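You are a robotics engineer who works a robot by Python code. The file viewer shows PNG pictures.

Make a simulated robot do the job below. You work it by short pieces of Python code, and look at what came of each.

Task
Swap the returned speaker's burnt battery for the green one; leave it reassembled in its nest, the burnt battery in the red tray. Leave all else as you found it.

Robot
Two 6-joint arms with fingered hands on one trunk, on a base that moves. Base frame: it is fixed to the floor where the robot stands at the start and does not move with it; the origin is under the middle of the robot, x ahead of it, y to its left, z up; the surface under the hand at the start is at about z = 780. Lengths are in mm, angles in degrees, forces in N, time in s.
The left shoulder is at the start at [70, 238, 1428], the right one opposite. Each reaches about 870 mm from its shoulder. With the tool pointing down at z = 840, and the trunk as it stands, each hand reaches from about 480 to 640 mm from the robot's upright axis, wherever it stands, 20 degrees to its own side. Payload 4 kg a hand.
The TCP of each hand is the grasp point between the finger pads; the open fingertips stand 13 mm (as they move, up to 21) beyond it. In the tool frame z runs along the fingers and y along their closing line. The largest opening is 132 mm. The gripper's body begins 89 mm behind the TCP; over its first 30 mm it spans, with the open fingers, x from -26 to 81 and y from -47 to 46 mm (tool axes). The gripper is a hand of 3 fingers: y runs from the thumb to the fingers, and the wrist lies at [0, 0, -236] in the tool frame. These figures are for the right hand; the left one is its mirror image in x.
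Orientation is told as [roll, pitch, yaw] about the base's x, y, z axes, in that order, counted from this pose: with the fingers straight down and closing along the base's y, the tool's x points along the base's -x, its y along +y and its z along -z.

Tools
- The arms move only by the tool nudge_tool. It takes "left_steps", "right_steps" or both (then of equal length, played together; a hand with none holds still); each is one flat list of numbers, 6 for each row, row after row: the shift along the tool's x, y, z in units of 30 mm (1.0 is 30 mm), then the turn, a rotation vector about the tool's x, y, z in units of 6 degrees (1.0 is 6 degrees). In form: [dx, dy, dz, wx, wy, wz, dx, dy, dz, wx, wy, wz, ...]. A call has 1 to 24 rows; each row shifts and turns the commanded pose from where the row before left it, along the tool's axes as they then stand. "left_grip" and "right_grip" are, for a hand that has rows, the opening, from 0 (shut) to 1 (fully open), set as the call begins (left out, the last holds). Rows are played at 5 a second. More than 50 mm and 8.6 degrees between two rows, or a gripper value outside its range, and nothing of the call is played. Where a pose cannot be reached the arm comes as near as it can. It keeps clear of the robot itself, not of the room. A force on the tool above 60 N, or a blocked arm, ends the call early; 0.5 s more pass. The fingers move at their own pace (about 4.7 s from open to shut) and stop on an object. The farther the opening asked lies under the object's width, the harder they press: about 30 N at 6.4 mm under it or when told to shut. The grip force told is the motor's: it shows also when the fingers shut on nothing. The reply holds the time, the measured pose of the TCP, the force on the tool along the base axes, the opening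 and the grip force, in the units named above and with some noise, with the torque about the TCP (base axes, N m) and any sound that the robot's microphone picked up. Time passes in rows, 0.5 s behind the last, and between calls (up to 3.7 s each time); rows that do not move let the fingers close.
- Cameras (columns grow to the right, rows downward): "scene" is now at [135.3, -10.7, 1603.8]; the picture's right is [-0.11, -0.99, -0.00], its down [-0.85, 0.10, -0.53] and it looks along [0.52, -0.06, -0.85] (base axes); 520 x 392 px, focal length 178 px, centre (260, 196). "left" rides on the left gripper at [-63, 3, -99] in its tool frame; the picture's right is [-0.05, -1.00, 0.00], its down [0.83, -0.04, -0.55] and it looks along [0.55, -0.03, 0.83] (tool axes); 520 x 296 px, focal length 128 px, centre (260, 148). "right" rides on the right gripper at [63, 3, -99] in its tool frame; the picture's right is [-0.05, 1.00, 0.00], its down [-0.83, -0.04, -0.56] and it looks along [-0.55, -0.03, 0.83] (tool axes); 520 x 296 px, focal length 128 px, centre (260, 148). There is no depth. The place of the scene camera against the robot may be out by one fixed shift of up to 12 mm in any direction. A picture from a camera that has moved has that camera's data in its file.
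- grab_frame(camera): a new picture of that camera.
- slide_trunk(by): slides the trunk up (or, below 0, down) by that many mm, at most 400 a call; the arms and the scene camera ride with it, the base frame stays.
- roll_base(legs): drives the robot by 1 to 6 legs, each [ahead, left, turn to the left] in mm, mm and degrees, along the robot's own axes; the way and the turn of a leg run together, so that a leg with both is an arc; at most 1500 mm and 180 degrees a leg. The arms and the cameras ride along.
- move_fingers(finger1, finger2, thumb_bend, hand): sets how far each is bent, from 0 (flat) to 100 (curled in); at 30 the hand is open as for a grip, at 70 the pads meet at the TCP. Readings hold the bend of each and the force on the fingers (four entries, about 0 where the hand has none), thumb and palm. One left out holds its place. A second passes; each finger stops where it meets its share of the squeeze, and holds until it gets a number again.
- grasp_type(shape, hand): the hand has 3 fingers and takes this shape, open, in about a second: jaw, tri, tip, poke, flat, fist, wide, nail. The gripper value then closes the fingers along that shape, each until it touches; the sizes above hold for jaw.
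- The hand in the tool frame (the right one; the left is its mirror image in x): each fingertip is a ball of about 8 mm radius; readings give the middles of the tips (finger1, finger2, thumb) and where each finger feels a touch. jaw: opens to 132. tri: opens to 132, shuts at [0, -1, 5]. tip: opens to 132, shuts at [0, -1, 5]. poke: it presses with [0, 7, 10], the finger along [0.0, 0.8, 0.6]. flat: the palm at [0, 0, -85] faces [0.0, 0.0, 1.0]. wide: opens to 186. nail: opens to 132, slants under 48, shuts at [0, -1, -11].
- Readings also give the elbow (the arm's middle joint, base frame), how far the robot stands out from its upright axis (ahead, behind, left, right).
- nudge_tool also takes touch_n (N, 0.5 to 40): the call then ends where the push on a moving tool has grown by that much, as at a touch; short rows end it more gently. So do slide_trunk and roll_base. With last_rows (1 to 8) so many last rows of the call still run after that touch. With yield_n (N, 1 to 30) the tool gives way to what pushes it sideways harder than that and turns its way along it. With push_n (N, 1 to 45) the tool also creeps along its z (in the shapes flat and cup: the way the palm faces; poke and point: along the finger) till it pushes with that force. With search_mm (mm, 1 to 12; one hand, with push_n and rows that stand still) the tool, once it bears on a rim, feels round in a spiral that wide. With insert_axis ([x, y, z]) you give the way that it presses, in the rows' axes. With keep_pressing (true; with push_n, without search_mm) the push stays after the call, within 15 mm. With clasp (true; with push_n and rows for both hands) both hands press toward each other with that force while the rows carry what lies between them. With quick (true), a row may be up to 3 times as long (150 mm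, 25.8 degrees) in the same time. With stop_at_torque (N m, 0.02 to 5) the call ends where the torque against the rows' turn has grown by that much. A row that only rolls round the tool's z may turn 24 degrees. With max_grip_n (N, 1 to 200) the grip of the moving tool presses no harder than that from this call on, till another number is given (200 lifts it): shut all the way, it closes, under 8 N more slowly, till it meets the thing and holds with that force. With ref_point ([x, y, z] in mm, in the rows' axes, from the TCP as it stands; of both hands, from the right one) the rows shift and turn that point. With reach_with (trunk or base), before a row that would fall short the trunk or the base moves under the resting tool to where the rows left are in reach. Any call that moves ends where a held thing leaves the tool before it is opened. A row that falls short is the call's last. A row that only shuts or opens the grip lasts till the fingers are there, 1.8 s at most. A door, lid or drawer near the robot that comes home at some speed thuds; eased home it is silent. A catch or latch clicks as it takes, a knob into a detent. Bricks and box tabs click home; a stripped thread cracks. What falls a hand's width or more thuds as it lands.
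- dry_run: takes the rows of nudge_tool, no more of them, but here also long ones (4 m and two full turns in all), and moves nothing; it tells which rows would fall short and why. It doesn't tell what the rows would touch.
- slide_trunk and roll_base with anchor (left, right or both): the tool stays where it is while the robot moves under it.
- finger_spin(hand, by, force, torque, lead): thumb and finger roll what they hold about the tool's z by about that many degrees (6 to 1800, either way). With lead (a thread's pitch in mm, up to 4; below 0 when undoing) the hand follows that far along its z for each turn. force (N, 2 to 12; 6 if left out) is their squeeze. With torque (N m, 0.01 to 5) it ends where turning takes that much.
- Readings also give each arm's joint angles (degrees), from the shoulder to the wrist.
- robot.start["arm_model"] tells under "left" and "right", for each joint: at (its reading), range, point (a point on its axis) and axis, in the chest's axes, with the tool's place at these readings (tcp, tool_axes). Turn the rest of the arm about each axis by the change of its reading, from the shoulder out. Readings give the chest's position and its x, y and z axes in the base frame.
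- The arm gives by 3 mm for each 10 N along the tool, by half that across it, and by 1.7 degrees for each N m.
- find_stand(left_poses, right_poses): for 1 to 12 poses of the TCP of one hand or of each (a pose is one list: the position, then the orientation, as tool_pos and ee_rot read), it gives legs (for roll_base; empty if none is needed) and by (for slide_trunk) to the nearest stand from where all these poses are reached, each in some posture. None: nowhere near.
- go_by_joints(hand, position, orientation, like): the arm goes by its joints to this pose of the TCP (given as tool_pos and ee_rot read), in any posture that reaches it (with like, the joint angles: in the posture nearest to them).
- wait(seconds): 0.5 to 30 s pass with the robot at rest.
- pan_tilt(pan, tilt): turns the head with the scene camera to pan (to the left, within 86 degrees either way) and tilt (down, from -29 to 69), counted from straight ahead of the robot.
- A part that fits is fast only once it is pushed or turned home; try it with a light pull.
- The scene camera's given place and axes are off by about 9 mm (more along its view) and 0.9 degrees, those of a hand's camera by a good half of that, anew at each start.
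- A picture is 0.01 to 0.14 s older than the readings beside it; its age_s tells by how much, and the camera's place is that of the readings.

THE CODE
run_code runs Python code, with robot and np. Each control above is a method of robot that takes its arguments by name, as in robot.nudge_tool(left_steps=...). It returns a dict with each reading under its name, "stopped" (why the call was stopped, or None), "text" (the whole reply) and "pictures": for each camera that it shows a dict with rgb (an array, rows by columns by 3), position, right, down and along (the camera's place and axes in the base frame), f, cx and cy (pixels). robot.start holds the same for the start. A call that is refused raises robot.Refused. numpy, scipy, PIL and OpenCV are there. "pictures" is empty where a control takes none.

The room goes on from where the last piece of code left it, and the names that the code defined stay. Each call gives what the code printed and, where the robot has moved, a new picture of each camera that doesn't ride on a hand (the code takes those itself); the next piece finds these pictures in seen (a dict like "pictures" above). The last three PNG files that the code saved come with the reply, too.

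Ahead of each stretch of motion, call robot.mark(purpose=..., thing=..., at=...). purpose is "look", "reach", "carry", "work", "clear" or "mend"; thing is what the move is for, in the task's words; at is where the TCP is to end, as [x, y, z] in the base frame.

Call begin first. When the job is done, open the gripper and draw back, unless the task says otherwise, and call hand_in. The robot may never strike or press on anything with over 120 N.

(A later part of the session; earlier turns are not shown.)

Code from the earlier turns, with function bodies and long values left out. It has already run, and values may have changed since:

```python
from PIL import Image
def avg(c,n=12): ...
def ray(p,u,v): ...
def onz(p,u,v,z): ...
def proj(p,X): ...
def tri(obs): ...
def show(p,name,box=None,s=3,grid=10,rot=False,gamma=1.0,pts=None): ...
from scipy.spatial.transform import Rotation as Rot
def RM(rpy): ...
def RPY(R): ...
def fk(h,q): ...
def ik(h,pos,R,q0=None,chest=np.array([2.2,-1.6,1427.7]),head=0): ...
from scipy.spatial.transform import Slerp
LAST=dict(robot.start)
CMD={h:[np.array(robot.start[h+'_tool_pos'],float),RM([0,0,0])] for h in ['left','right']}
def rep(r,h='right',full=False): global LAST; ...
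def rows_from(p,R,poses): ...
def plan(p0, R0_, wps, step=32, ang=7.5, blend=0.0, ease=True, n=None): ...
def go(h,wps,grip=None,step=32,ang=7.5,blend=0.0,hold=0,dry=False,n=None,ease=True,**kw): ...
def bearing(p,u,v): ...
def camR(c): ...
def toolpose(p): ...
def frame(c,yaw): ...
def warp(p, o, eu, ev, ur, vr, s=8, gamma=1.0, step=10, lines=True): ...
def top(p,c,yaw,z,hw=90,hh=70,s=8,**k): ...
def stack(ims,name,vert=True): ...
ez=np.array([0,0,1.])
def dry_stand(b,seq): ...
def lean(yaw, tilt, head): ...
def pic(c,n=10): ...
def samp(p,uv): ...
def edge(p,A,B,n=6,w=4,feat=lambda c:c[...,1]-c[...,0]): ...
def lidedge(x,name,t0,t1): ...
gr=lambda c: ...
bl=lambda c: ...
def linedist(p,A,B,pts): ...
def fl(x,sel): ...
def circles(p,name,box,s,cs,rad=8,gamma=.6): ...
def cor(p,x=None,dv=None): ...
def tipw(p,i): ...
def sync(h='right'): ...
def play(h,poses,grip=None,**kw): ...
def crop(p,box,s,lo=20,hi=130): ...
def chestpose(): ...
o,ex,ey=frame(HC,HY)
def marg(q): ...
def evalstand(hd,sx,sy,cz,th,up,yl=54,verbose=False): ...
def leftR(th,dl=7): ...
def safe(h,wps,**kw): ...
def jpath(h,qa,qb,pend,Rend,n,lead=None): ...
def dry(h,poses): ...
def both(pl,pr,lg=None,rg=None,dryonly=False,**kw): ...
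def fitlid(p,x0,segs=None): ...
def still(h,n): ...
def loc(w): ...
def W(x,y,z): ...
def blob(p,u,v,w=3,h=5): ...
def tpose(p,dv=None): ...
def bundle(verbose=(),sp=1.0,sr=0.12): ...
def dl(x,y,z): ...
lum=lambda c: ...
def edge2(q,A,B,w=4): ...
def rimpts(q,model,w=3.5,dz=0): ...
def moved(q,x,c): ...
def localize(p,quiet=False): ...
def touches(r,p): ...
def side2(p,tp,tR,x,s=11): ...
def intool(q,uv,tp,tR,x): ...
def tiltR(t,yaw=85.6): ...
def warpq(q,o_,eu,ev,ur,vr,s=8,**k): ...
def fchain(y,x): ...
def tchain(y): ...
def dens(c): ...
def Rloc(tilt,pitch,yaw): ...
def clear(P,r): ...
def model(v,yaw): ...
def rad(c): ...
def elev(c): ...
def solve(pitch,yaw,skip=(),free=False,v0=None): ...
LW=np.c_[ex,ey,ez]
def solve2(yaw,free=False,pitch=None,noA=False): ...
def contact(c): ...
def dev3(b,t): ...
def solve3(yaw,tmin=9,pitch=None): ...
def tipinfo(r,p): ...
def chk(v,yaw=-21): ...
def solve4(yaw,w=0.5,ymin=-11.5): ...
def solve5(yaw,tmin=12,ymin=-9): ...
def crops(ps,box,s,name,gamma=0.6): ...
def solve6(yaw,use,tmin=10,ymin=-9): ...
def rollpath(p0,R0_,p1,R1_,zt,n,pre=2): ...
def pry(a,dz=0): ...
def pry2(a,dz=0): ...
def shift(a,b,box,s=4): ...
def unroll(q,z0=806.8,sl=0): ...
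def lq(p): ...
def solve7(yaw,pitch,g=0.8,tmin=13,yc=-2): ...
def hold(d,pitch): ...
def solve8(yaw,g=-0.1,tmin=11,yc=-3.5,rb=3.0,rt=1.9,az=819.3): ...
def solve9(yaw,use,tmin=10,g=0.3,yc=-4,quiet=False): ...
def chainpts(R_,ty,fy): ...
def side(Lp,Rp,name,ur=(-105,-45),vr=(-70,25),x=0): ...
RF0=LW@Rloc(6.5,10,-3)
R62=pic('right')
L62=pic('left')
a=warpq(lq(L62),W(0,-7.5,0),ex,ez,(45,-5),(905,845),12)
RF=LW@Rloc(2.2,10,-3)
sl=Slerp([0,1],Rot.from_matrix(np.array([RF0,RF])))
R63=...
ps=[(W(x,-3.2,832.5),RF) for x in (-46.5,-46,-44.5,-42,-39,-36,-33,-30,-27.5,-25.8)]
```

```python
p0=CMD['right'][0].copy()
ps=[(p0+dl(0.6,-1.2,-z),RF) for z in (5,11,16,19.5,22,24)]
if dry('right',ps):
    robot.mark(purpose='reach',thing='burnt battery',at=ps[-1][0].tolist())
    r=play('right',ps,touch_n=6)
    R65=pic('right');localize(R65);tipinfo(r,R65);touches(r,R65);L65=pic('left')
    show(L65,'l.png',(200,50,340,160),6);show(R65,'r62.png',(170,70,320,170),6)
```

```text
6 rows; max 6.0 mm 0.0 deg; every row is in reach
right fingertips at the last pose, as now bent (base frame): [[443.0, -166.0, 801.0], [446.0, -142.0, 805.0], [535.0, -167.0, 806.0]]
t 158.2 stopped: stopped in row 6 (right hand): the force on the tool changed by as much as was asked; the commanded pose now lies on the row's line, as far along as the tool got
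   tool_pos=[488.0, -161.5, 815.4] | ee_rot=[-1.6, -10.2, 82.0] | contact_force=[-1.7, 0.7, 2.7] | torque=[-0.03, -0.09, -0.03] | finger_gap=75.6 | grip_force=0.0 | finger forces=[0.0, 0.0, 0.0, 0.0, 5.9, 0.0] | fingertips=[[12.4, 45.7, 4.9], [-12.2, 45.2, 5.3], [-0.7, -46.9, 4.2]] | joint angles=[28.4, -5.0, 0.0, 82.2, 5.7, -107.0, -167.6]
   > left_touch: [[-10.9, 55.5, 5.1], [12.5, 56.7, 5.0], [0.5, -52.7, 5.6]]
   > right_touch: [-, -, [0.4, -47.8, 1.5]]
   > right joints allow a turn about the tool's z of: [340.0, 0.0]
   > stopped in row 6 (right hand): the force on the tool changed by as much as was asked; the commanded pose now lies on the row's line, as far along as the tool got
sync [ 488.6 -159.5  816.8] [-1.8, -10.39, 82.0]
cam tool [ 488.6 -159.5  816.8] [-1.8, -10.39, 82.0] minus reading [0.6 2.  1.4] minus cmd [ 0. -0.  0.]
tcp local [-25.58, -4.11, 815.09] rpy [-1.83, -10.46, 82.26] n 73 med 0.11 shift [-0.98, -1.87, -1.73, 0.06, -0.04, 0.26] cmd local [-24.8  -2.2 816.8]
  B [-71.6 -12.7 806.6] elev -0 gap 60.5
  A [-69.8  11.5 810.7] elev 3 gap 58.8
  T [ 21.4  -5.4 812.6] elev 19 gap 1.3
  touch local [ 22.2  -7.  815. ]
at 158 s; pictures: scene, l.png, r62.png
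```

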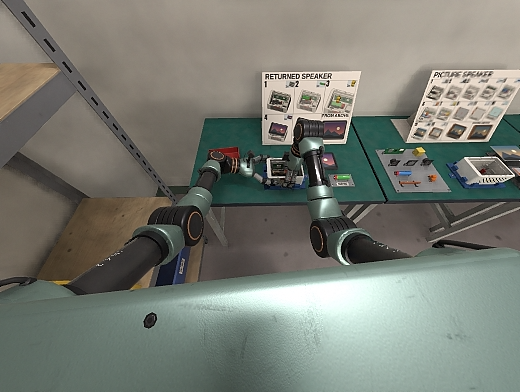

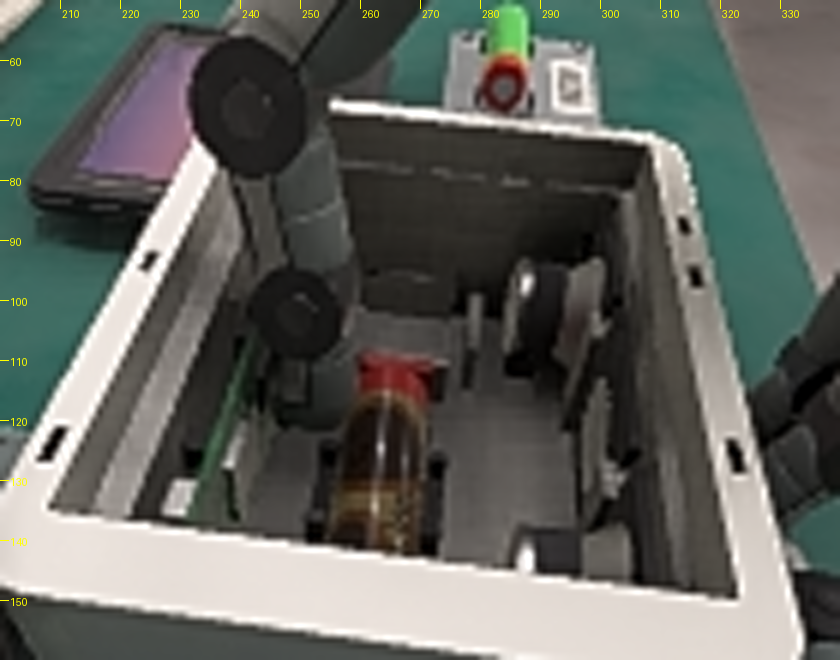

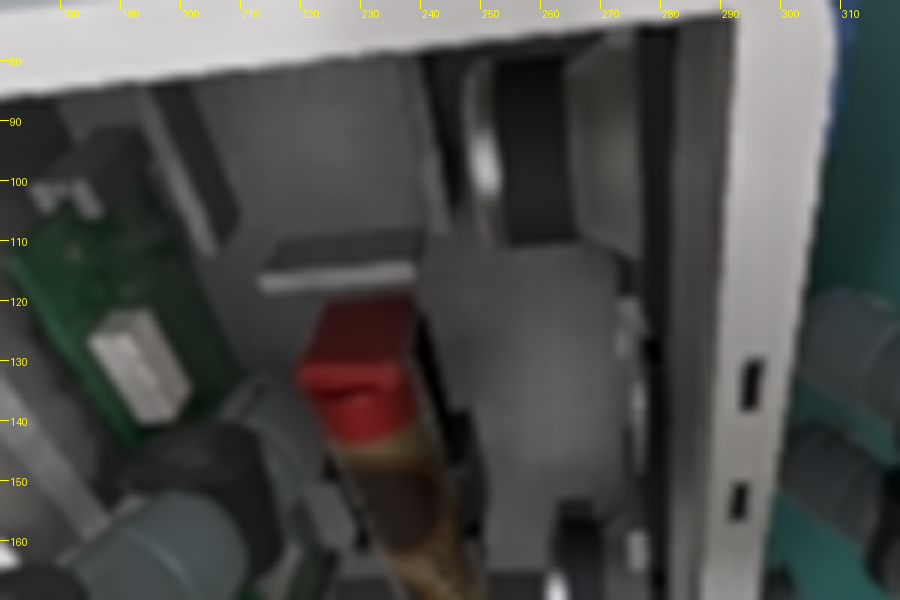

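```python
CMD['right']=[R65['tp2'].copy(),RF];p0=CMD['right'][0].copy()
ps=[(p0+dl(x,0,-z),RF) for x,z in ((-0.6,2),(-1.1,4),(-1.4,6),(-1.5,8),(-1.5,9.5))]
r=play('right',ps,touch_n=13)
R66=pic('right');localize(R66);tipinfo(r,R66);touches(r,R66);L66=pic('left')
show(L66,'l.png',(200,50,340,160),6);show(R66,'r62.png',(170,70,320,170),6)
p=L66;print('red',shift(L62,p,(261,111,270,118)),'mid',shift(L62,p,(257,126,268,135)))
```

```text
t 159.7 stopped: None
   tool_pos=[488.3, -161.6, 811.3] | ee_rot=[-3.1, -10.4, 82.2] | contact_force=[-2.9, -0.9, 12.3] | torque=[-0.13, -0.82, -0.09] | finger_gap=74.0 | grip_force=0.0 | finger forces=[0.1, 0.1, 0.0, 0.0, 20.2, 0.0] | fingertips=[[12.4, 45.7, 4.9], [-12.2, 45.2, 5.3], [-0.4, -46.1, 3.7]] | joint angles=[27.4, -5.1, 0.0, 82.9, 5.3, -105.3, -168.0]
   > left_touch: [[-11.3, 54.4, 4.3], [11.3, 57.5, 5.3], [0.0, -53.5, 4.8]]
   > right_touch: [-, -, [-0.1, -59.5, -14.2]]
   > right joints allow a turn about the tool's z of: [340.0, 0.0]
cam tool [ 489.4 -160.2  812.2] [-3.28, -10.43, 82.16] minus reading [1.1 1.4 0.9] minus cmd [3.2 1.1 6.6]
tcp local [-25.24, -4.0, 811.65] rpy [-3.04, -10.5, 82.29] n 75 med 0.12 shift [-1.35, -1.13, -0.51, 0.1, 0.23, 0.18] cmd local [-27.1  -4.1 805.6]
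  B [-71.1 -12.5 802.2] elev -3 gap 60.2
  A [-69.3  11.7 806.3] elev -0 gap 58.2
  T [ 21.   -5.8 810.5] elev 13 gap 0.3
  touch local [ 33.2 -10.1 828.7]
red [0.04, 0.01, 0.96] mid [-0.09, -0.31, 0.96]
at 160 s; pictures: scene, l.png, r62.png
```

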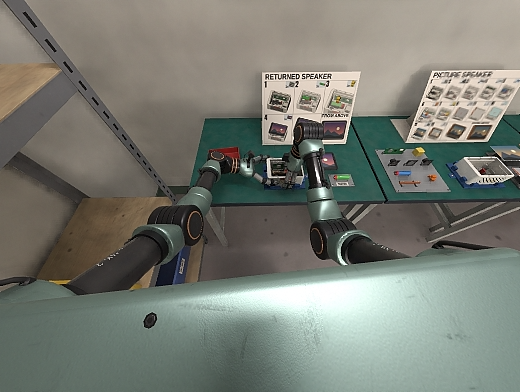

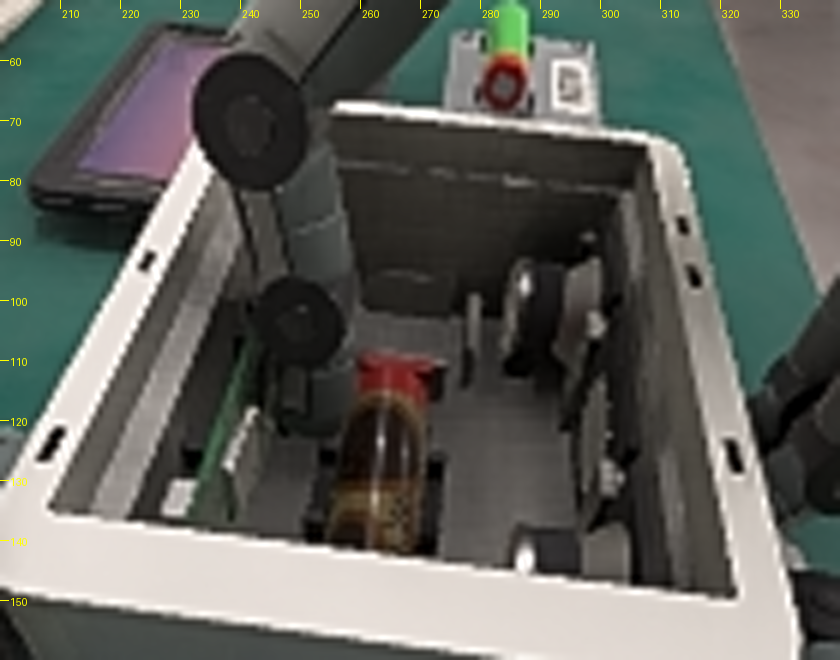

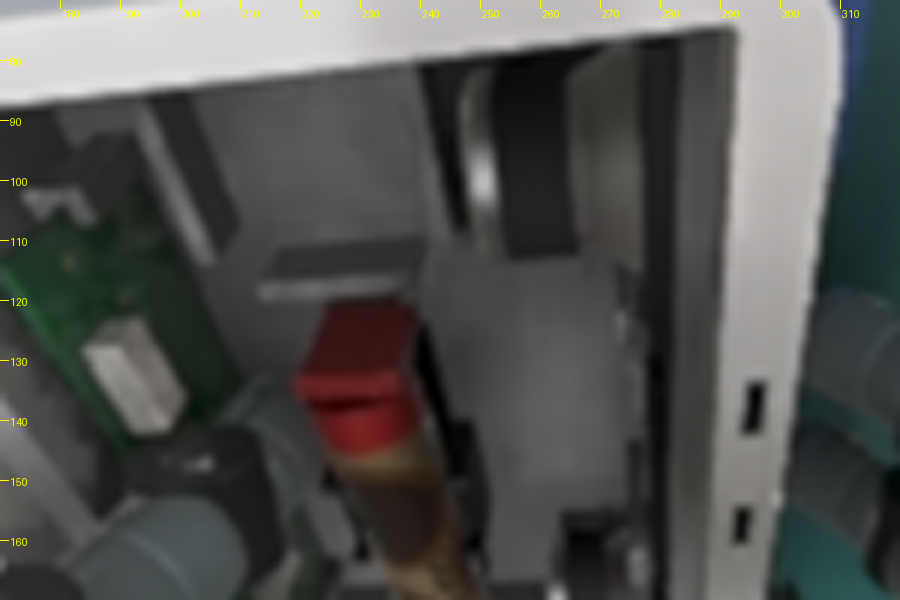

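```python
p0=CMD['right'][0].copy()
ps=[(p0+dl(x,0.1*-x/2,0),RF) for x in (-2.6,-4.8,-5.0,-5.0,-5.0)]
r=play('right',ps,grip=0.645)
R67=pic('right');localize(R67);tipinfo(r,R67);touches(r,R67);L67=pic('left')
show(L67,'l.png',(200,50,340,160),6);show(R67,'r62.png',(170,70,320,170),6)
p=L67;print('red',shift(L62,p,(261,111,270,118)),'mid',shift(L62,p,(257,126,268,135)))
```

```text
t 160.8 stopped: None
   tool_pos=[482.4, -160.8, 807.7] | ee_rot=[-2.1, -10.3, 82.0] | contact_force=[-5.2, 0.5, 4.8] | torque=[-0.06, -0.48, -0.04] | finger_gap=84.5 | grip_force=0.0 | finger forces=[0.0, 0.1, 0.0, 0.0, 14.0, 0.0] | fingertips=[[12.0, 50.7, 5.6], [-12.0, 50.0, 4.5], [-0.2, -52.5, 4.2]] | joint angles=[26.7, -5.2, 0.0, 83.2, 5.3, -106.0, -167.9]
   > left_mean force: [1.25, -0.16, -0.19]
   > left_touch: [[-11.3, 55.5, 4.1], [12.0, 56.1, 4.7], [-0.7, -52.8, 4.5]]
   > right_mean force: [-5.31, 0.54, 4.98]
   > right_touch: [-, -, [-0.7, -63.5, -15.9]]
   > right joints allow a turn about the tool's z of: [340.0, 0.0]
cam tool [ 482.  -158.8  808.4] [-2.17, -10.36, 82.13] minus reading [-0.4  2.   0.7] minus cmd [0.8 1.8 2.8]
tcp local [-31.86, -3.89, 806.35] rpy [-2.45, -10.47, 82.33] n 72 med 0.10 shift [-0.58, -1.85, -2.08, 0.07, -0.29, 0.15] cmd local [-32.1  -3.9 805.6]
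  B [-82.7 -11.7 796.5] elev -7 gap 72.3
  A [-80.9  11.7 802. ] elev -3 gap 69.9
  T [ 20.7  -6.1 804.5] elev -8 gap -0.2
  touch local [ 30.7  -9.8 824.8]
red [0.16, 0.09, 0.91] mid [-0.03, -0.19, 0.98]
at 161 s; pictures: scene, l.png, r62.png
```

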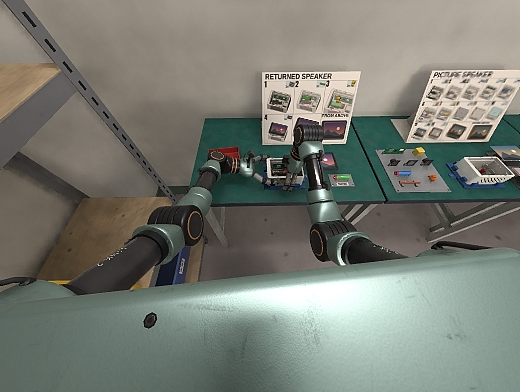

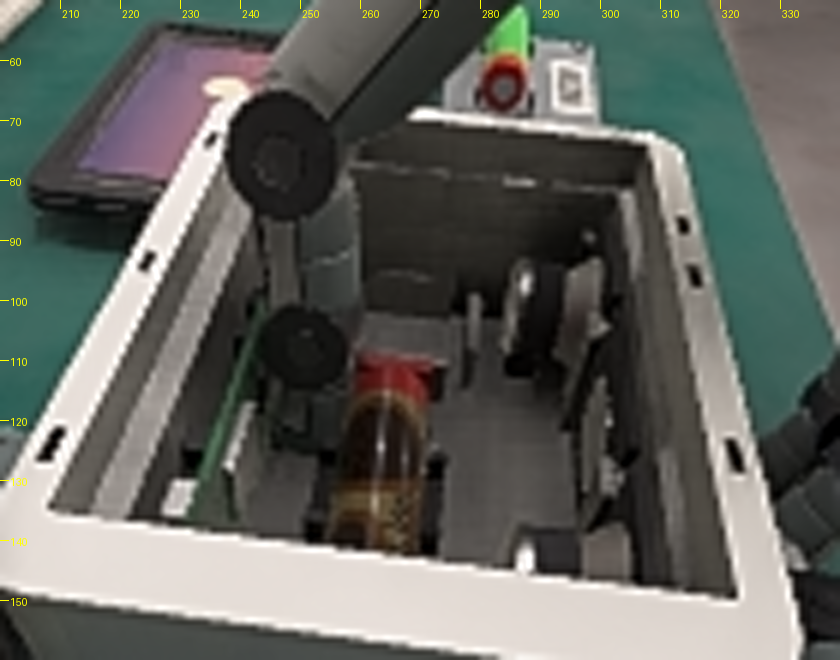

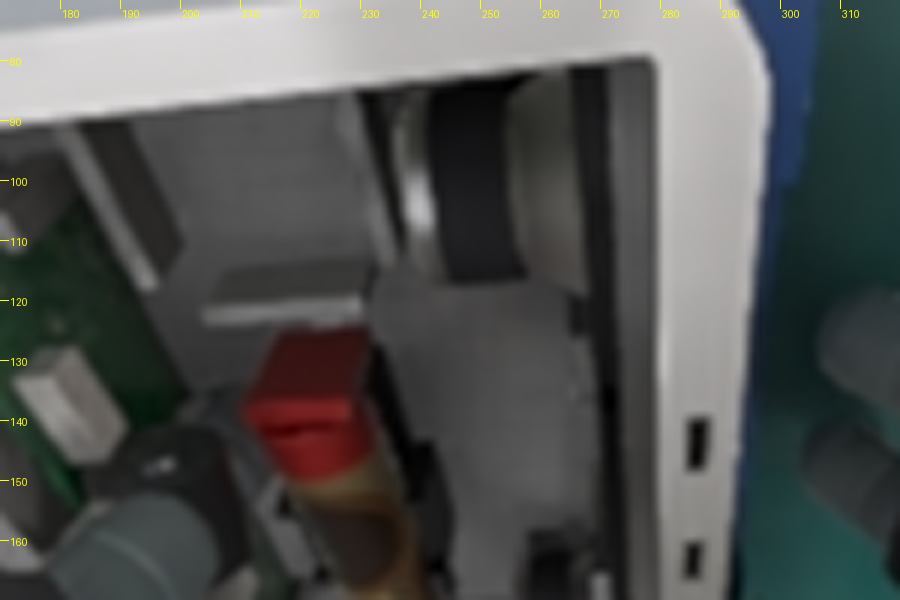

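```python
p0=CMD['right'][0].copy();TT=np.array([0,-52,4.2]);PT=p0+RF@TT
def att(d,tilt,pitch):
    R=LW@Rloc(tilt,pitch,-3);return (PT+dl(*d)-R@TT,R)
ps=[att((-0.9,0,1.2),1.6,9),att((-1.6,0,2.4),1.0,8)];ps+=ps[-1:]*14
if dry('right',ps):
    robot.mark(purpose='work',thing='burnt battery',at=(ps[-1][0]+[0,0,4]).tolist())
    r=play('right',ps,grip=0.22,max_grip_n=26)
    R68=pic('right');localize(R68);tipinfo(r,R68);touches(r,R68);L68=pic('left')
    show(L68,'l.png',(200,50,340,160),6);show(R68,'r62.png',(170,70,320,170),6)
    p=L68;print('red',shift(L62,p,(261,111,270,118)),'mid',shift(L62,p,(257,126,268,135)))
```

```text
16 rows; max 1.9 mm 1.2 deg; every row is in reach
right fingertips at the last pose, as now bent (base frame): [[430.0, -165.0, 802.0], [433.0, -141.0, 805.0], [533.0, -167.0, 804.0]]
t 164.1 stopped: None
   tool_pos=[481.6, -160.0, 808.5] | ee_rot=[0.0, -8.3, 81.6] | contact_force=[4.8, -0.9, 0.3] | torque=[0.01, 0.04, -0.19] | finger_gap=59.1 | grip_force=26.2 | finger forces=[11.2, 11.7, 0.0, 0.1, 27.9, 0.0] | fingertips=[[12.1, 27.8, 4.6], [-11.8, 29.3, 5.1], [-0.2, -48.0, 4.4]] | joint angles=[28.5, -6.1, 0.0, 81.0, 2.9, -107.9, -167.7]
   > left_mean force: [-2.66, 1.46, 2.07]
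   > left_touch: [[-11.3, 54.9, 5.4], [12.4, 58.5, 5.8], [0.0, -52.8, 5.3]]
   > right_mean force: [3.75, -1.69, 0.0]
   > right_touch: [[11.5, 21.8, 4.8], [-12.1, 24.6, 4.7], [-0.4, -43.3, 2.9]]
   > right joints allow a turn about the tool's z of: [340.0, 0.0]
cam tool [ 483.2 -159.7  808.1] [-0.11, -8.29, 81.57] minus reading [ 1.6  0.3 -0.4] minus cmd [ 3.5  0.9 -0.9]
tcp local [-30.53, -4.63, 808.01] rpy [-0.16, -8.3, 82.23] n 70 med 0.10 shift [-0.49, -1.83, -0.12, -0.0, -0.04, 0.66] cmd local [-33.6  -3.9 809. ]
  B [-58.9 -14.4 801.6] elev -5 gap 48.0
  A [-59.1   9.3 804.6] elev -2 gap 48.0
  T [ 17.5  -6.4 803.8] elev -13 gap -3.3
  touch local [-52.9 -14.1 801.5]
  touch local [-54.4   9.3 805. ]
  touch local [ 12.8  -6.1 805.3]
red [2.1, -0.1, 0.85] mid [0.05, -0.17, 0.85]
at 164 s; pictures: scene, l.png, r62.png
```

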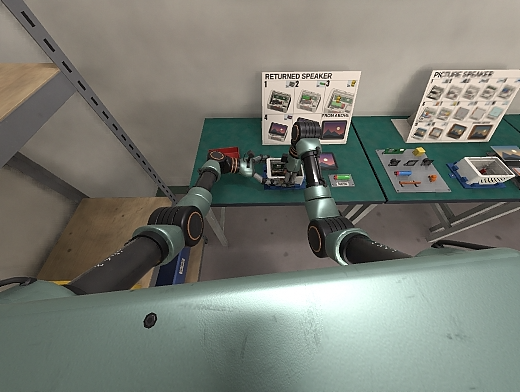

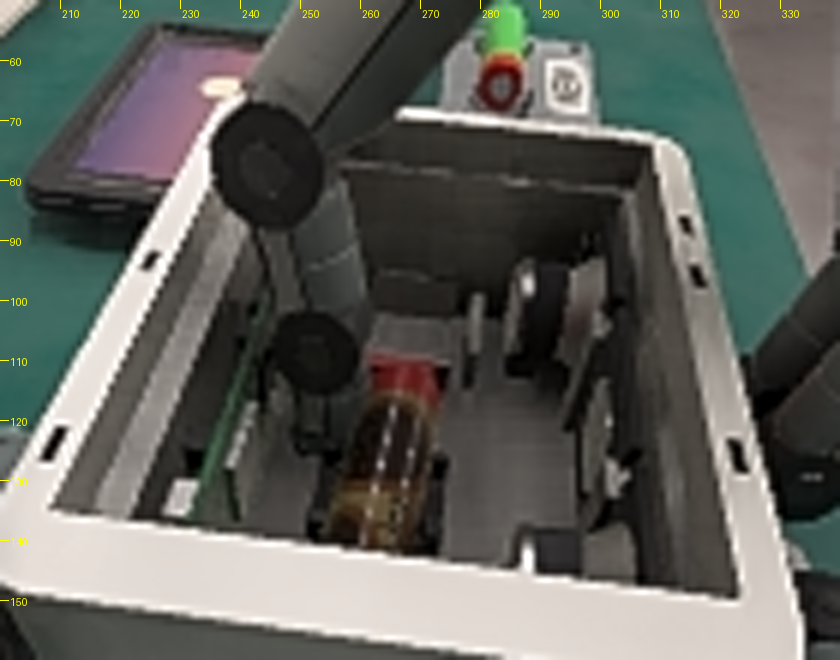

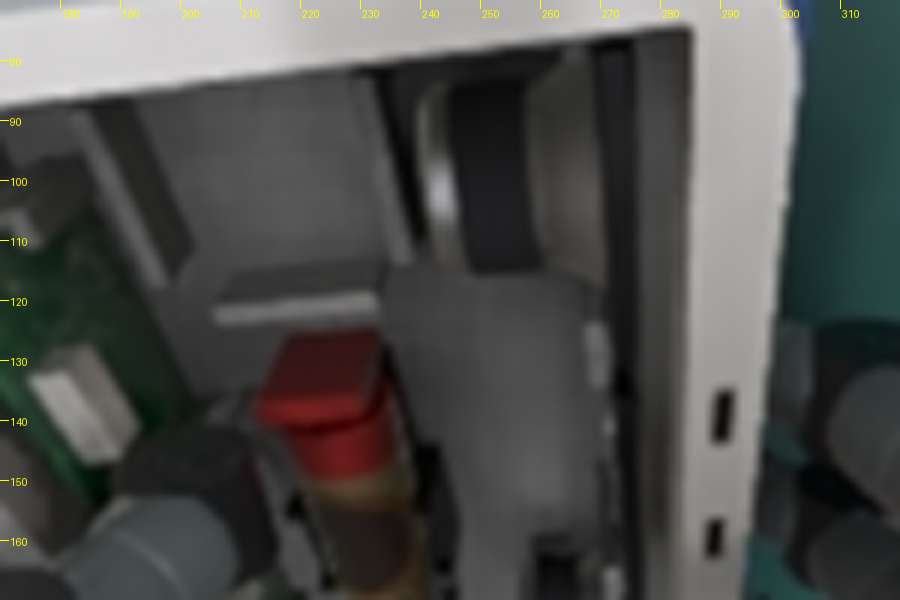

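```python
P3,R3_=CMD['right'][0].copy(),CMD['right'][1].copy();PIV3=P3+R3_@np.array([0,28.5,4.8])
def pry3(a):
    Q=Rot.from_rotvec(-ey*np.radians(a)).as_matrix();return (PIV3+Q@(P3-PIV3)+dl(min(a,2)*0.8,0,-0.25*a),Q@R3_)
ps=[pry3(a) for a in (0.8,1.8,2.8,3.8,4.8,5.8,6.6,7,7,7)]
if dry('right',ps):
    r=play('right',ps)
    R69=pic('right');localize(R69);tipinfo(r,R69);touches(r,R69);L69=pic('left')
    show(L69,'l.png',(200,50,340,160),6);show(R69,'r62.png',(170,70,320,190),6)
    p=L69;print('red',shift(L68,p,(262,111,272,118)),'mid',shift(L68,p,(257,126,268,135)),'rib',shift(L68,p,(274,97,284,114)))
    Image.fromarray(np.clip(np.vstack([unroll(lq(L68)),unroll(lq(L69))]),0,255).astype(np.uint8)).save('ul.png')
```

```text
10 rows; max 0.7 mm 1.0 deg; every row is in reach
right fingertips at the last pose, as now bent (base frame): [[453.0, -168.0, 801.0], [455.0, -144.0, 803.0], [529.0, -166.0, 812.0]]
t 166.2 stopped: stopped in row 7 (right hand): the held thing left the tool; the commanded pose is now the measured one
   tool_pos=[483.0, -161.3, 809.3] | ee_rot=[-4.0, -8.4, 82.1] | contact_force=[2.7, -0.7, -1.5] | torque=[0.08, 0.46, -0.1] | finger_gap=59.1 | grip_force=25.9 | finger forces=[11.8, 13.1, 0.0, 0.0, 27.8, 0.0] | fingertips=[[12.1, 27.8, 4.6], [-11.8, 29.3, 5.1], [-0.2, -48.0, 4.4]] | joint angles=[25.5, -6.7, 0.0, 85.5, 1.4, -105.5, -168.7]
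   > left_touch: [[-11.1, 54.8, 4.8], [12.0, 54.9, 6.1], [0.0, -54.1, 5.1]]
   > right_touch: [[11.0, 21.9, 4.7], [-11.6, 23.8, 4.5], [-0.1, -42.6, 4.1]]
   > right joints allow a turn about the tool's z of: [340.0, 0.0]
   > stopped in row 7 (right hand): the held thing left the tool; the commanded pose is now the measured one
sync [ 482.1 -160.7  809. ] [-4.18, -8.36, 82.21]
cam tool [ 482.1 -160.6  809. ] [-4.2, -8.36, 82.21] minus reading [-0.9  0.7 -0.3] minus cmd [0.  0.1 0. ]
tcp local [-30.69, -4.53, 808.26] rpy [-3.16, -8.38, 82.68] n 75 med 0.10 shift [0.4, -0.77, -0.73, 0.15, 1.02, 0.63] cmd local [-31.2  -3.9 809. ]
  B [-58.7 -14.3 800.4] elev -6 gap 47.9
  A [-59.1   9.4 803.3] elev -3 gap 48.0
  T [ 17.4  -6.3 806.6] elev -1 gap -3.6
  touch local [-52.7 -13.6 800.8]
  touch local [-53.6   8.9 804.2]
  touch local [ 12.   -6.1 806.5]
red [0.07, -0.37, 0.94] mid [0.04, -0.03, 0.97] rib [0.13, -0.08, 0.96]
at 170 s; pictures: scene, l.png, r62.png, ul.png
```

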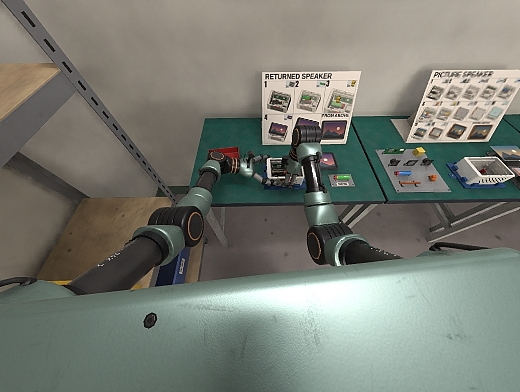

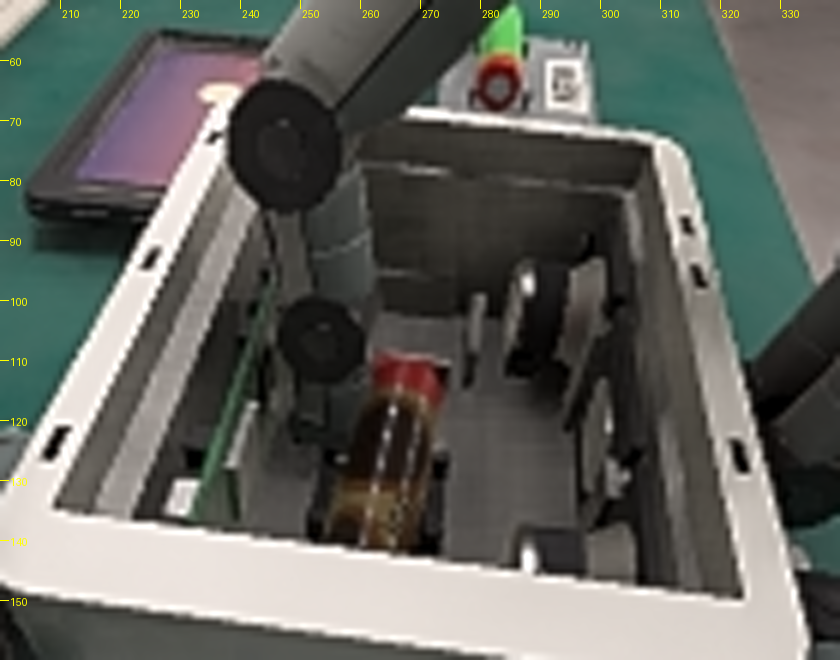

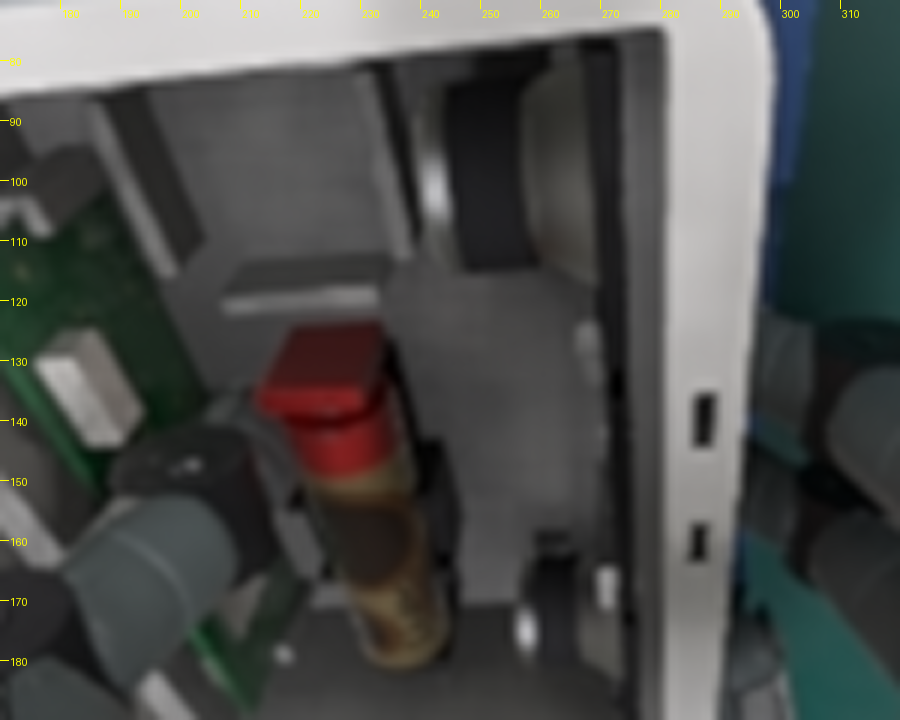

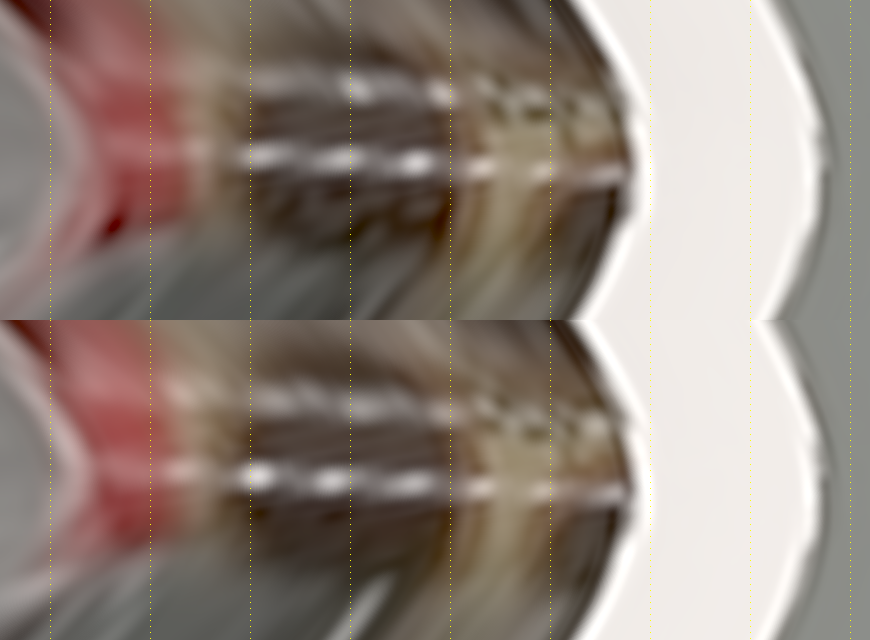

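```python
def prystep(angles,dz=0.25,**kw):
    P,R=CMD['right'][0].copy(),CMD['right'][1].copy();PV=P+R@np.array([0,28.5,4.8]);out=[]
    for a in angles:
        Q=Rot.from_rotvec(-ey*np.radians(a)).as_matrix();out.append((PV+Q@(P-PV)+dl(min(a,2)*0.3,0,-dz*a),Q@R))
    assert dry('right',out)
    return play('right',out,**kw)
def look(ref,i):
    Rp=pic('right');localize(Rp);tipinfo(LAST,Rp);touches(LAST,Rp);Lp=pic('left')
    show(Lp,'l.png',(200,50,340,160),6);show(Rp,'r.png',(170,70,340,200),5)
    print('red',shift(ref,Lp,(262,111,272,118)),'mid',shift(ref,Lp,(257,126,268,135)),'rib',shift(ref,Lp,(274,97,284,114)))
    Image.fromarray(np.clip(np.vstack([unroll(lq(ref))[40:280],unroll(lq(Lp))[40:280]]),0,255).astype(np.uint8)).save('ul.png')
    globals()['R%d'%i]=Rp;globals()['L%d'%i]=Lp
CMD['right']=[R69['tp2'].copy(),RM([-4.0,-8.4,82.1])]
r=prystep([1,2,3,4,5,5.6,5.6,5.6]);look(L68,70)
```

```text
8 rows; max 0.3 mm 1.0 deg; every row is in reach
right fingertips at the last pose, as now bent (base frame): [[454.0, -168.0, 799.0], [456.0, -144.0, 801.0], [529.0, -167.0, 814.0]]
t 174.1 stopped: None
   tool_pos=[481.2, -161.2, 809.6] | ee_rot=[-9.0, -8.7, 82.9] | contact_force=[3.3, 0.5, -0.9] | torque=[0.13, 0.94, 0.03] | finger_gap=59.1 | grip_force=25.8 | finger forces=[13.1, 14.5, 0.1, 0.0, 30.0, 0.1] | fingertips=[[11.9, 26.8, 4.3], [-12.7, 27.7, 4.1], [-1.0, -48.7, 3.5]] | joint angles=[21.9, -7.5, 0.0, 90.6, 0.0, -102.2, -169.9]
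   > left_mean force: [-4.37, -0.17, 2.99]
   > left_touch: [[-10.7, 54.0, 4.8], [12.3, 55.1, 5.2], [0.3, -53.7, 4.9]]
   > right_mean force: [3.68, 0.3, -1.19]
   > right_touch: [[10.9, 21.8, 5.1], [-12.0, 22.9, 4.5], [-0.1, -42.8, 4.4]]
   > right joints allow a turn about the tool's z of: [340.0, 0.0]
cam tool [ 480.6 -161.4  810.2] [-8.97, -8.66, 82.89] minus reading [-0.6 -0.2  0.6] minus cmd [-1.8 -0.1  0.6]
tcp local [-31.27, -4.66, 808.62] rpy [-6.54, -8.76, 83.28] n 79 med 0.10 shift [1.36, -0.04, -1.55, 0.39, 2.38, 0.76] cmd local [-30.9  -4.5 809.6]
  B [-57.8 -14.4 799.6] elev -7 gap 47.1
  A [-57.8   9.9 803.4] elev -3 gap 46.8
  T [ 17.5  -5.7 810.8] elev 17 gap -3.0
  touch local [-52.7 -13.5 799.5]
  touch local [-53.    9.1 803.5]
  touch local [ 11.7  -6.2 809.1]
red [0.14, -0.97, 0.86] mid [0.03, -0.36, 0.94] rib [0.04, -0.25, 0.97]
at 178 s; pictures: scene, l.png, r.png, ul.png
```

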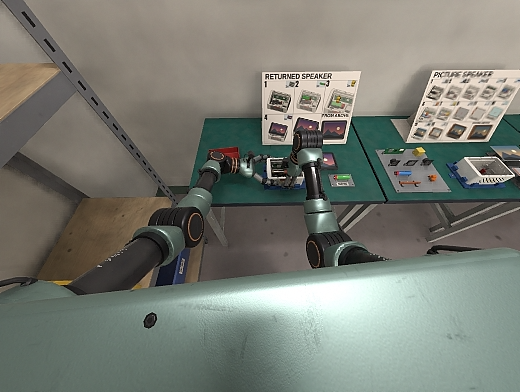

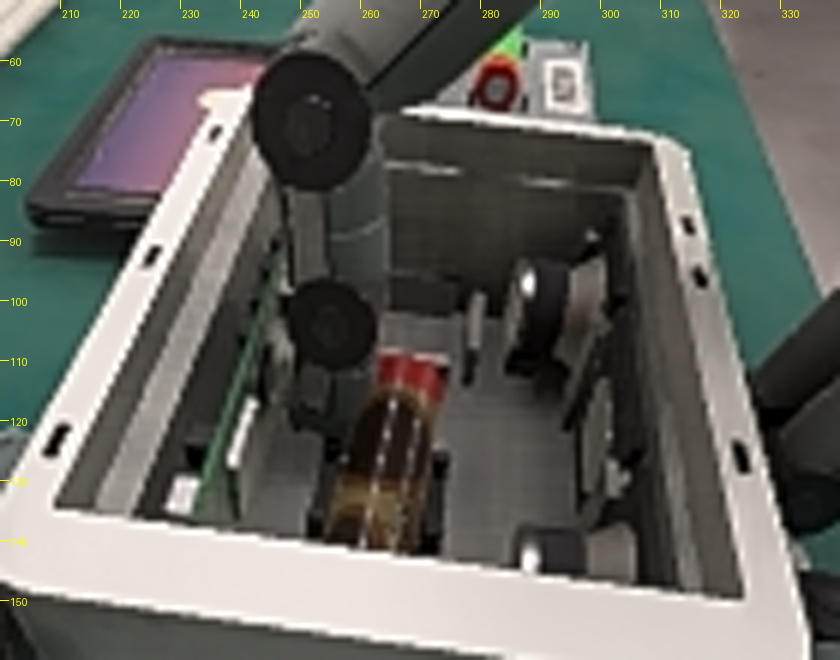

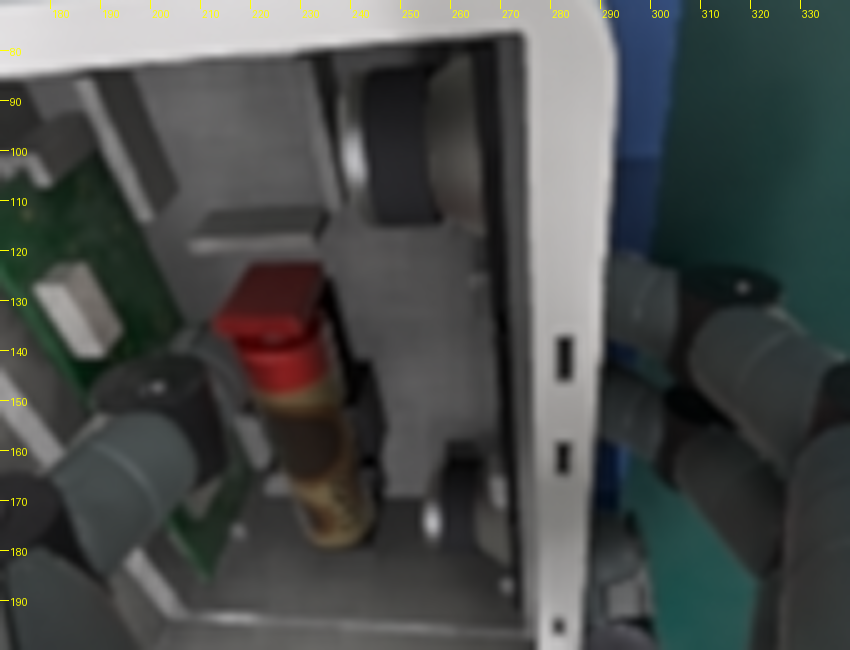

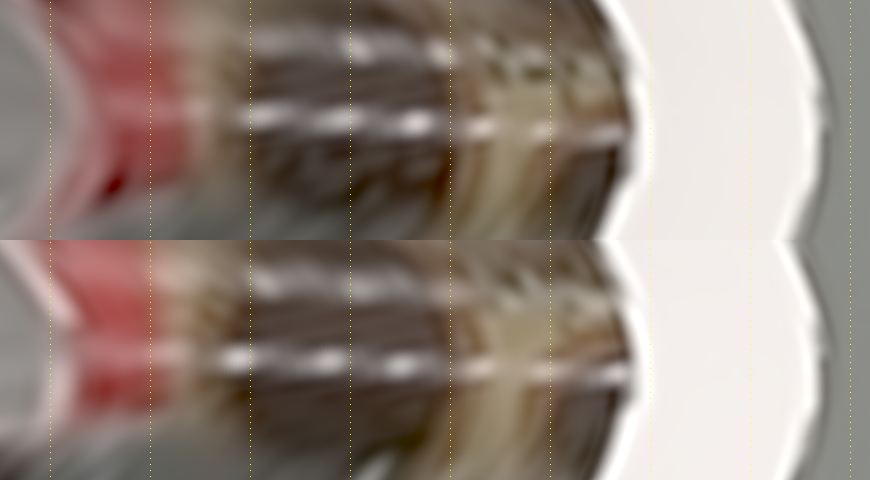

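```python
p0,R0_=CMD['right'];R1_=LW@Rloc(-2.5,8,-3);p1=W(-30.3,-4.5,810.8)
sl=Slerp([0,1],Rot.from_matrix(np.array([R0_,R1_])))
ps=[(p0+(p1-p0)*s,sl(s).as_matrix()) for s in (.12,.28,.42,.55,.7,.85,.95,1,1)]
if dry('right',ps):
    r=play('right',ps,max_grip_n=2.5);look(L68,71)
```

```text
9 rows; max 0.2 mm 2.0 deg; every row is in reach
right fingertips at the last pose, as now bent (base frame): [[453.0, -169.0, 806.0], [455.0, -145.0, 809.0], [531.0, -167.0, 805.0]]
t 181.9 stopped: None
   tool_pos=[483.1, -160.6, 813.0] | ee_rot=[1.3, -7.9, 82.7] | contact_force=[-0.8, 0.4, 3.4] | torque=[-0.04, -0.37, 0.01] | finger_gap=59.6 | grip_force=2.6 | finger forces=[1.0, 1.4, 0.0, 0.0, 14.5, 0.0] | fingertips=[[11.5, 29.8, 4.9], [-11.7, 30.5, 6.1], [-1.0, -48.7, 3.5]] | joint angles=[30.0, -6.0, 0.0, 79.3, 3.0, -109.3, -168.7]
   > left_touch: [[-10.7, 55.2, 4.6], [12.1, 56.6, 6.7], [-0.7, -53.5, 5.1]]
   > right_touch: [[10.2, 22.8, 4.7], [-12.5, 25.0, 5.3], [0.2, -41.5, 4.4]]
   > right joints allow a turn about the tool's z of: [340.0, 0.0]
cam tool [ 484.2 -161.6  813.3] [1.19, -7.94, 82.66] minus reading [ 1.1 -1.   0.3] minus cmd [ 1.3 -0.2  2.5]
tcp local [-29.82, -5.35, 812.56] rpy [1.57, -7.87, 83.14] n 72 med 0.11 shift [-0.91, -0.72, -0.76, -0.03, 0.38, 0.53] cmd local [-30.3  -4.5 810.8]
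  B [-60.1 -15.  806.9] elev 0 gap 49.0
  A [-60.    8.1 808.9] elev 2 gap 48.9
  T [ 18.8  -5.5 807.9] elev 4 gap -2.3
  touch local [-53.1 -14.  807.1]
  touch local [-54.4   8.6 809.7]
  touch local [ 11.5  -6.3 807.1]
red [-0.16, -0.7, 0.91] mid [-0.01, -0.04, 0.97] rib [-0.17, -0.23, 0.95]
at 182 s; pictures: scene, l.png, r.png, ul.png
```

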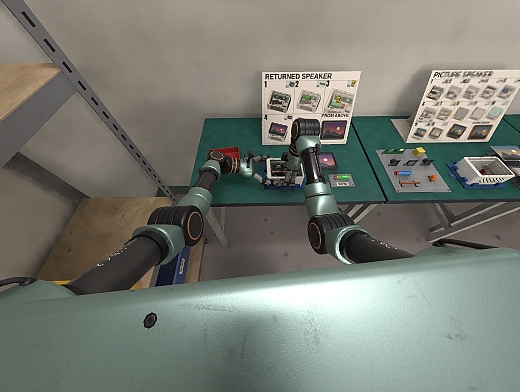

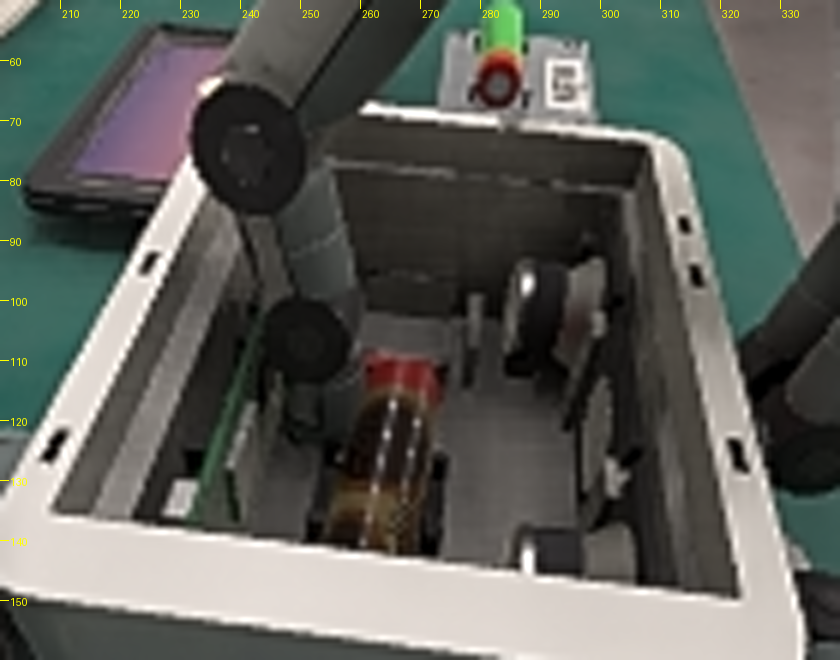

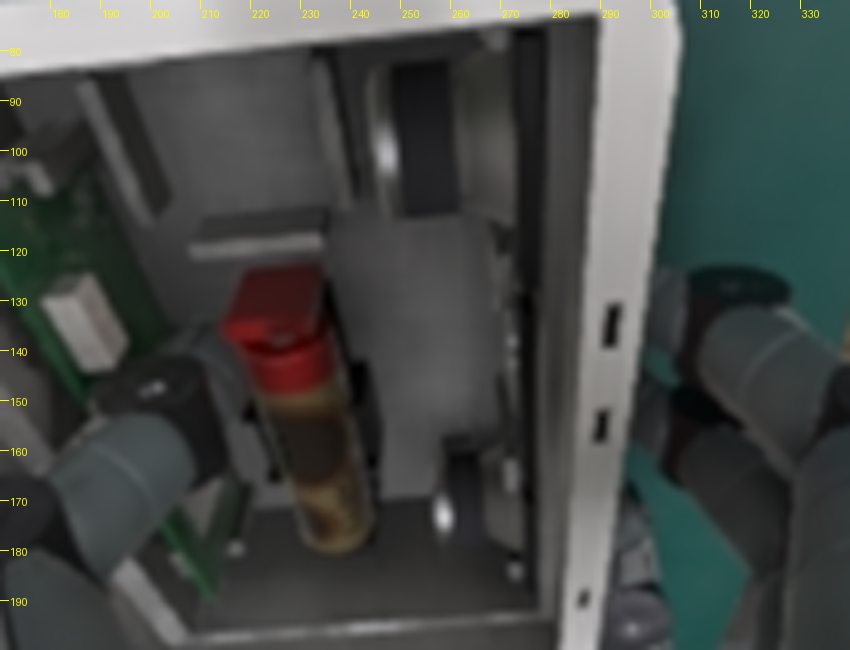

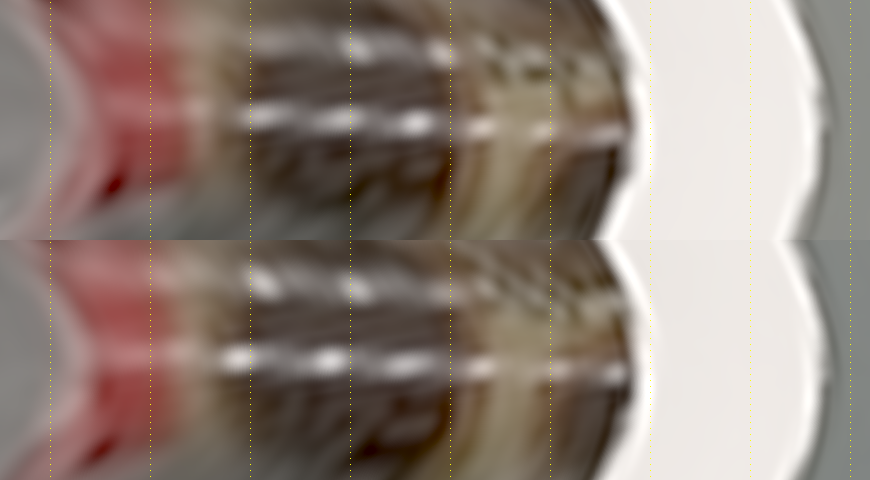

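```python
def edges(q,y,z,name=None):
    return warpq(q,W(0,0,z),ex,ey,(25,-15),(-25,58),9,gamma=.6)
stack([edges(R62['q'],0,806.8).transpose(Image.ROTATE_90),edges(R71['q'],0,806.8).transpose(Image.ROTATE_90)],'a.png')
for c in ((2.8,807.6),(3.3,807.3)):
    AX=np.array(c)
    for yaw in (-21,-25):
        for tm in (11,15): solve8(yaw,tmin=tm,yc=-5,az=819)
```

```text
yaw -21 True B,A,T [[-12.0, -5.2, 811.8], [-12.0, 19.5, 819.0], [17.0, -4.8, 816.2]]
[6.3, -1.9, 820.4, 6.2, 16.2, 15.7, 24.9, 11.0] elev 16 31 gap -0.1 -0.1 dev 23.7 ['B rimN 0.6,ledgeN 1.5', 'A clipN 1.5,drvL 5.9', 'T pcb 0.4,conn 0.7']
yaw -21 False B,A,T [[-11.6, -5.2, 812.4], [-12.1, 19.9, 818.8], [17.6, -4.5, 816.1]]
[3.4, -0.1, 820.5, 4.8, 14.4, 12.0, 21.7, 14.9] elev 18 30 gap -0.3 0.3 dev 24.2 ['B rimN 0.5,ledgeN 1.3', 'A clipN 1.4,drvL 5.1', 'T pcb -0.1,conn 1.3']
yaw -25 True B,A,T [[-11.8, -4.4, 812.5], [-12.0, 21.4, 819.0], [17.0, -5.6, 816.2]]
[3.6, -0.4, 820.6, 5.6, 14.2, 12.0, 23.4, 14.5] elev 19 31 gap -0.1 -0.1 dev 25.2 ['B rimN 0.6,ledgeN 1.5', 'A clipN 1.5,drvL 3.8', 'T conn 0.4,pcb 0.8']
yaw -25 False B,A,T [[-11.7, -4.1, 812.5], [-12.0, 21.8, 818.9], [17.5, -5.5, 816.2]]
[3.6, -0.1, 820.6, 5.8, 14.0, 12.0, 23.6, 14.9] elev 19 30 gap -0.2 0.3 dev 25.1 ['B rimN 0.6,ledgeN 1.5', 'A clipN 1.5,drvL 3.5', 'T conn 0.4,pcb 0.5']
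yaw -21 True B,A,T [[-11.4, -5.2, 811.8], [-12.0, 19.7, 819.0], [17.2, -4.8, 816.4]]
[6.5, -1.8, 820.5, 6.6, 16.3, 15.4, 25.2, 11.0] elev 17 33 gap -0.1 -0.1 dev 25.2 ['B rimN 0.6,ledgeN 1.6', 'A clipN 1.5,drvL 5.8', 'T pcb 0.4,conn 0.8']
yaw -21 False B,A,T [[-11.0, -5.0, 812.4], [-12.3, 20.4, 818.9], [18.0, -4.4, 816.5]]
[3.9, -0.0, 820.7, 5.5, 14.5, 12.0, 22.6, 14.8] elev 20 32 gap -0.3 0.7 dev 25.9 ['B rimN 0.6,ledgeN 1.5', 'A clipN 1.5,drvL 4.7', 'T pcb -0.1,conn 1.4']
yaw -25 True B,A,T [[-11.2, -4.4, 812.4], [-12.0, 21.6, 819.0], [17.2, -5.6, 816.3]]
[4.0, -0.5, 820.6, 6.3, 14.5, 12.0, 24.0, 14.1] elev 19 33 gap -0.1 -0.1 dev 26.4 ['B rimN 0.6,ledgeN 1.6', 'A clipN 1.5,drvL 3.7', 'T conn 0.4,pcb 0.9']
yaw -25 False B,A,T [[-11.2, -4.0, 812.4], [-12.1, 22.1, 819.0], [17.9, -5.5, 816.5]]
[4.1, -0.1, 820.7, 6.5, 14.3, 12.0, 24.1, 14.8] elev 19 32 gap -0.1 0.5 dev 26.3 ['B rimN 0.5,ledgeN 1.5', 'A clipN 1.5,drvL 3.2', 'T conn 0.4,pcb 0.4']
at 182 s; pictures: a.png
```

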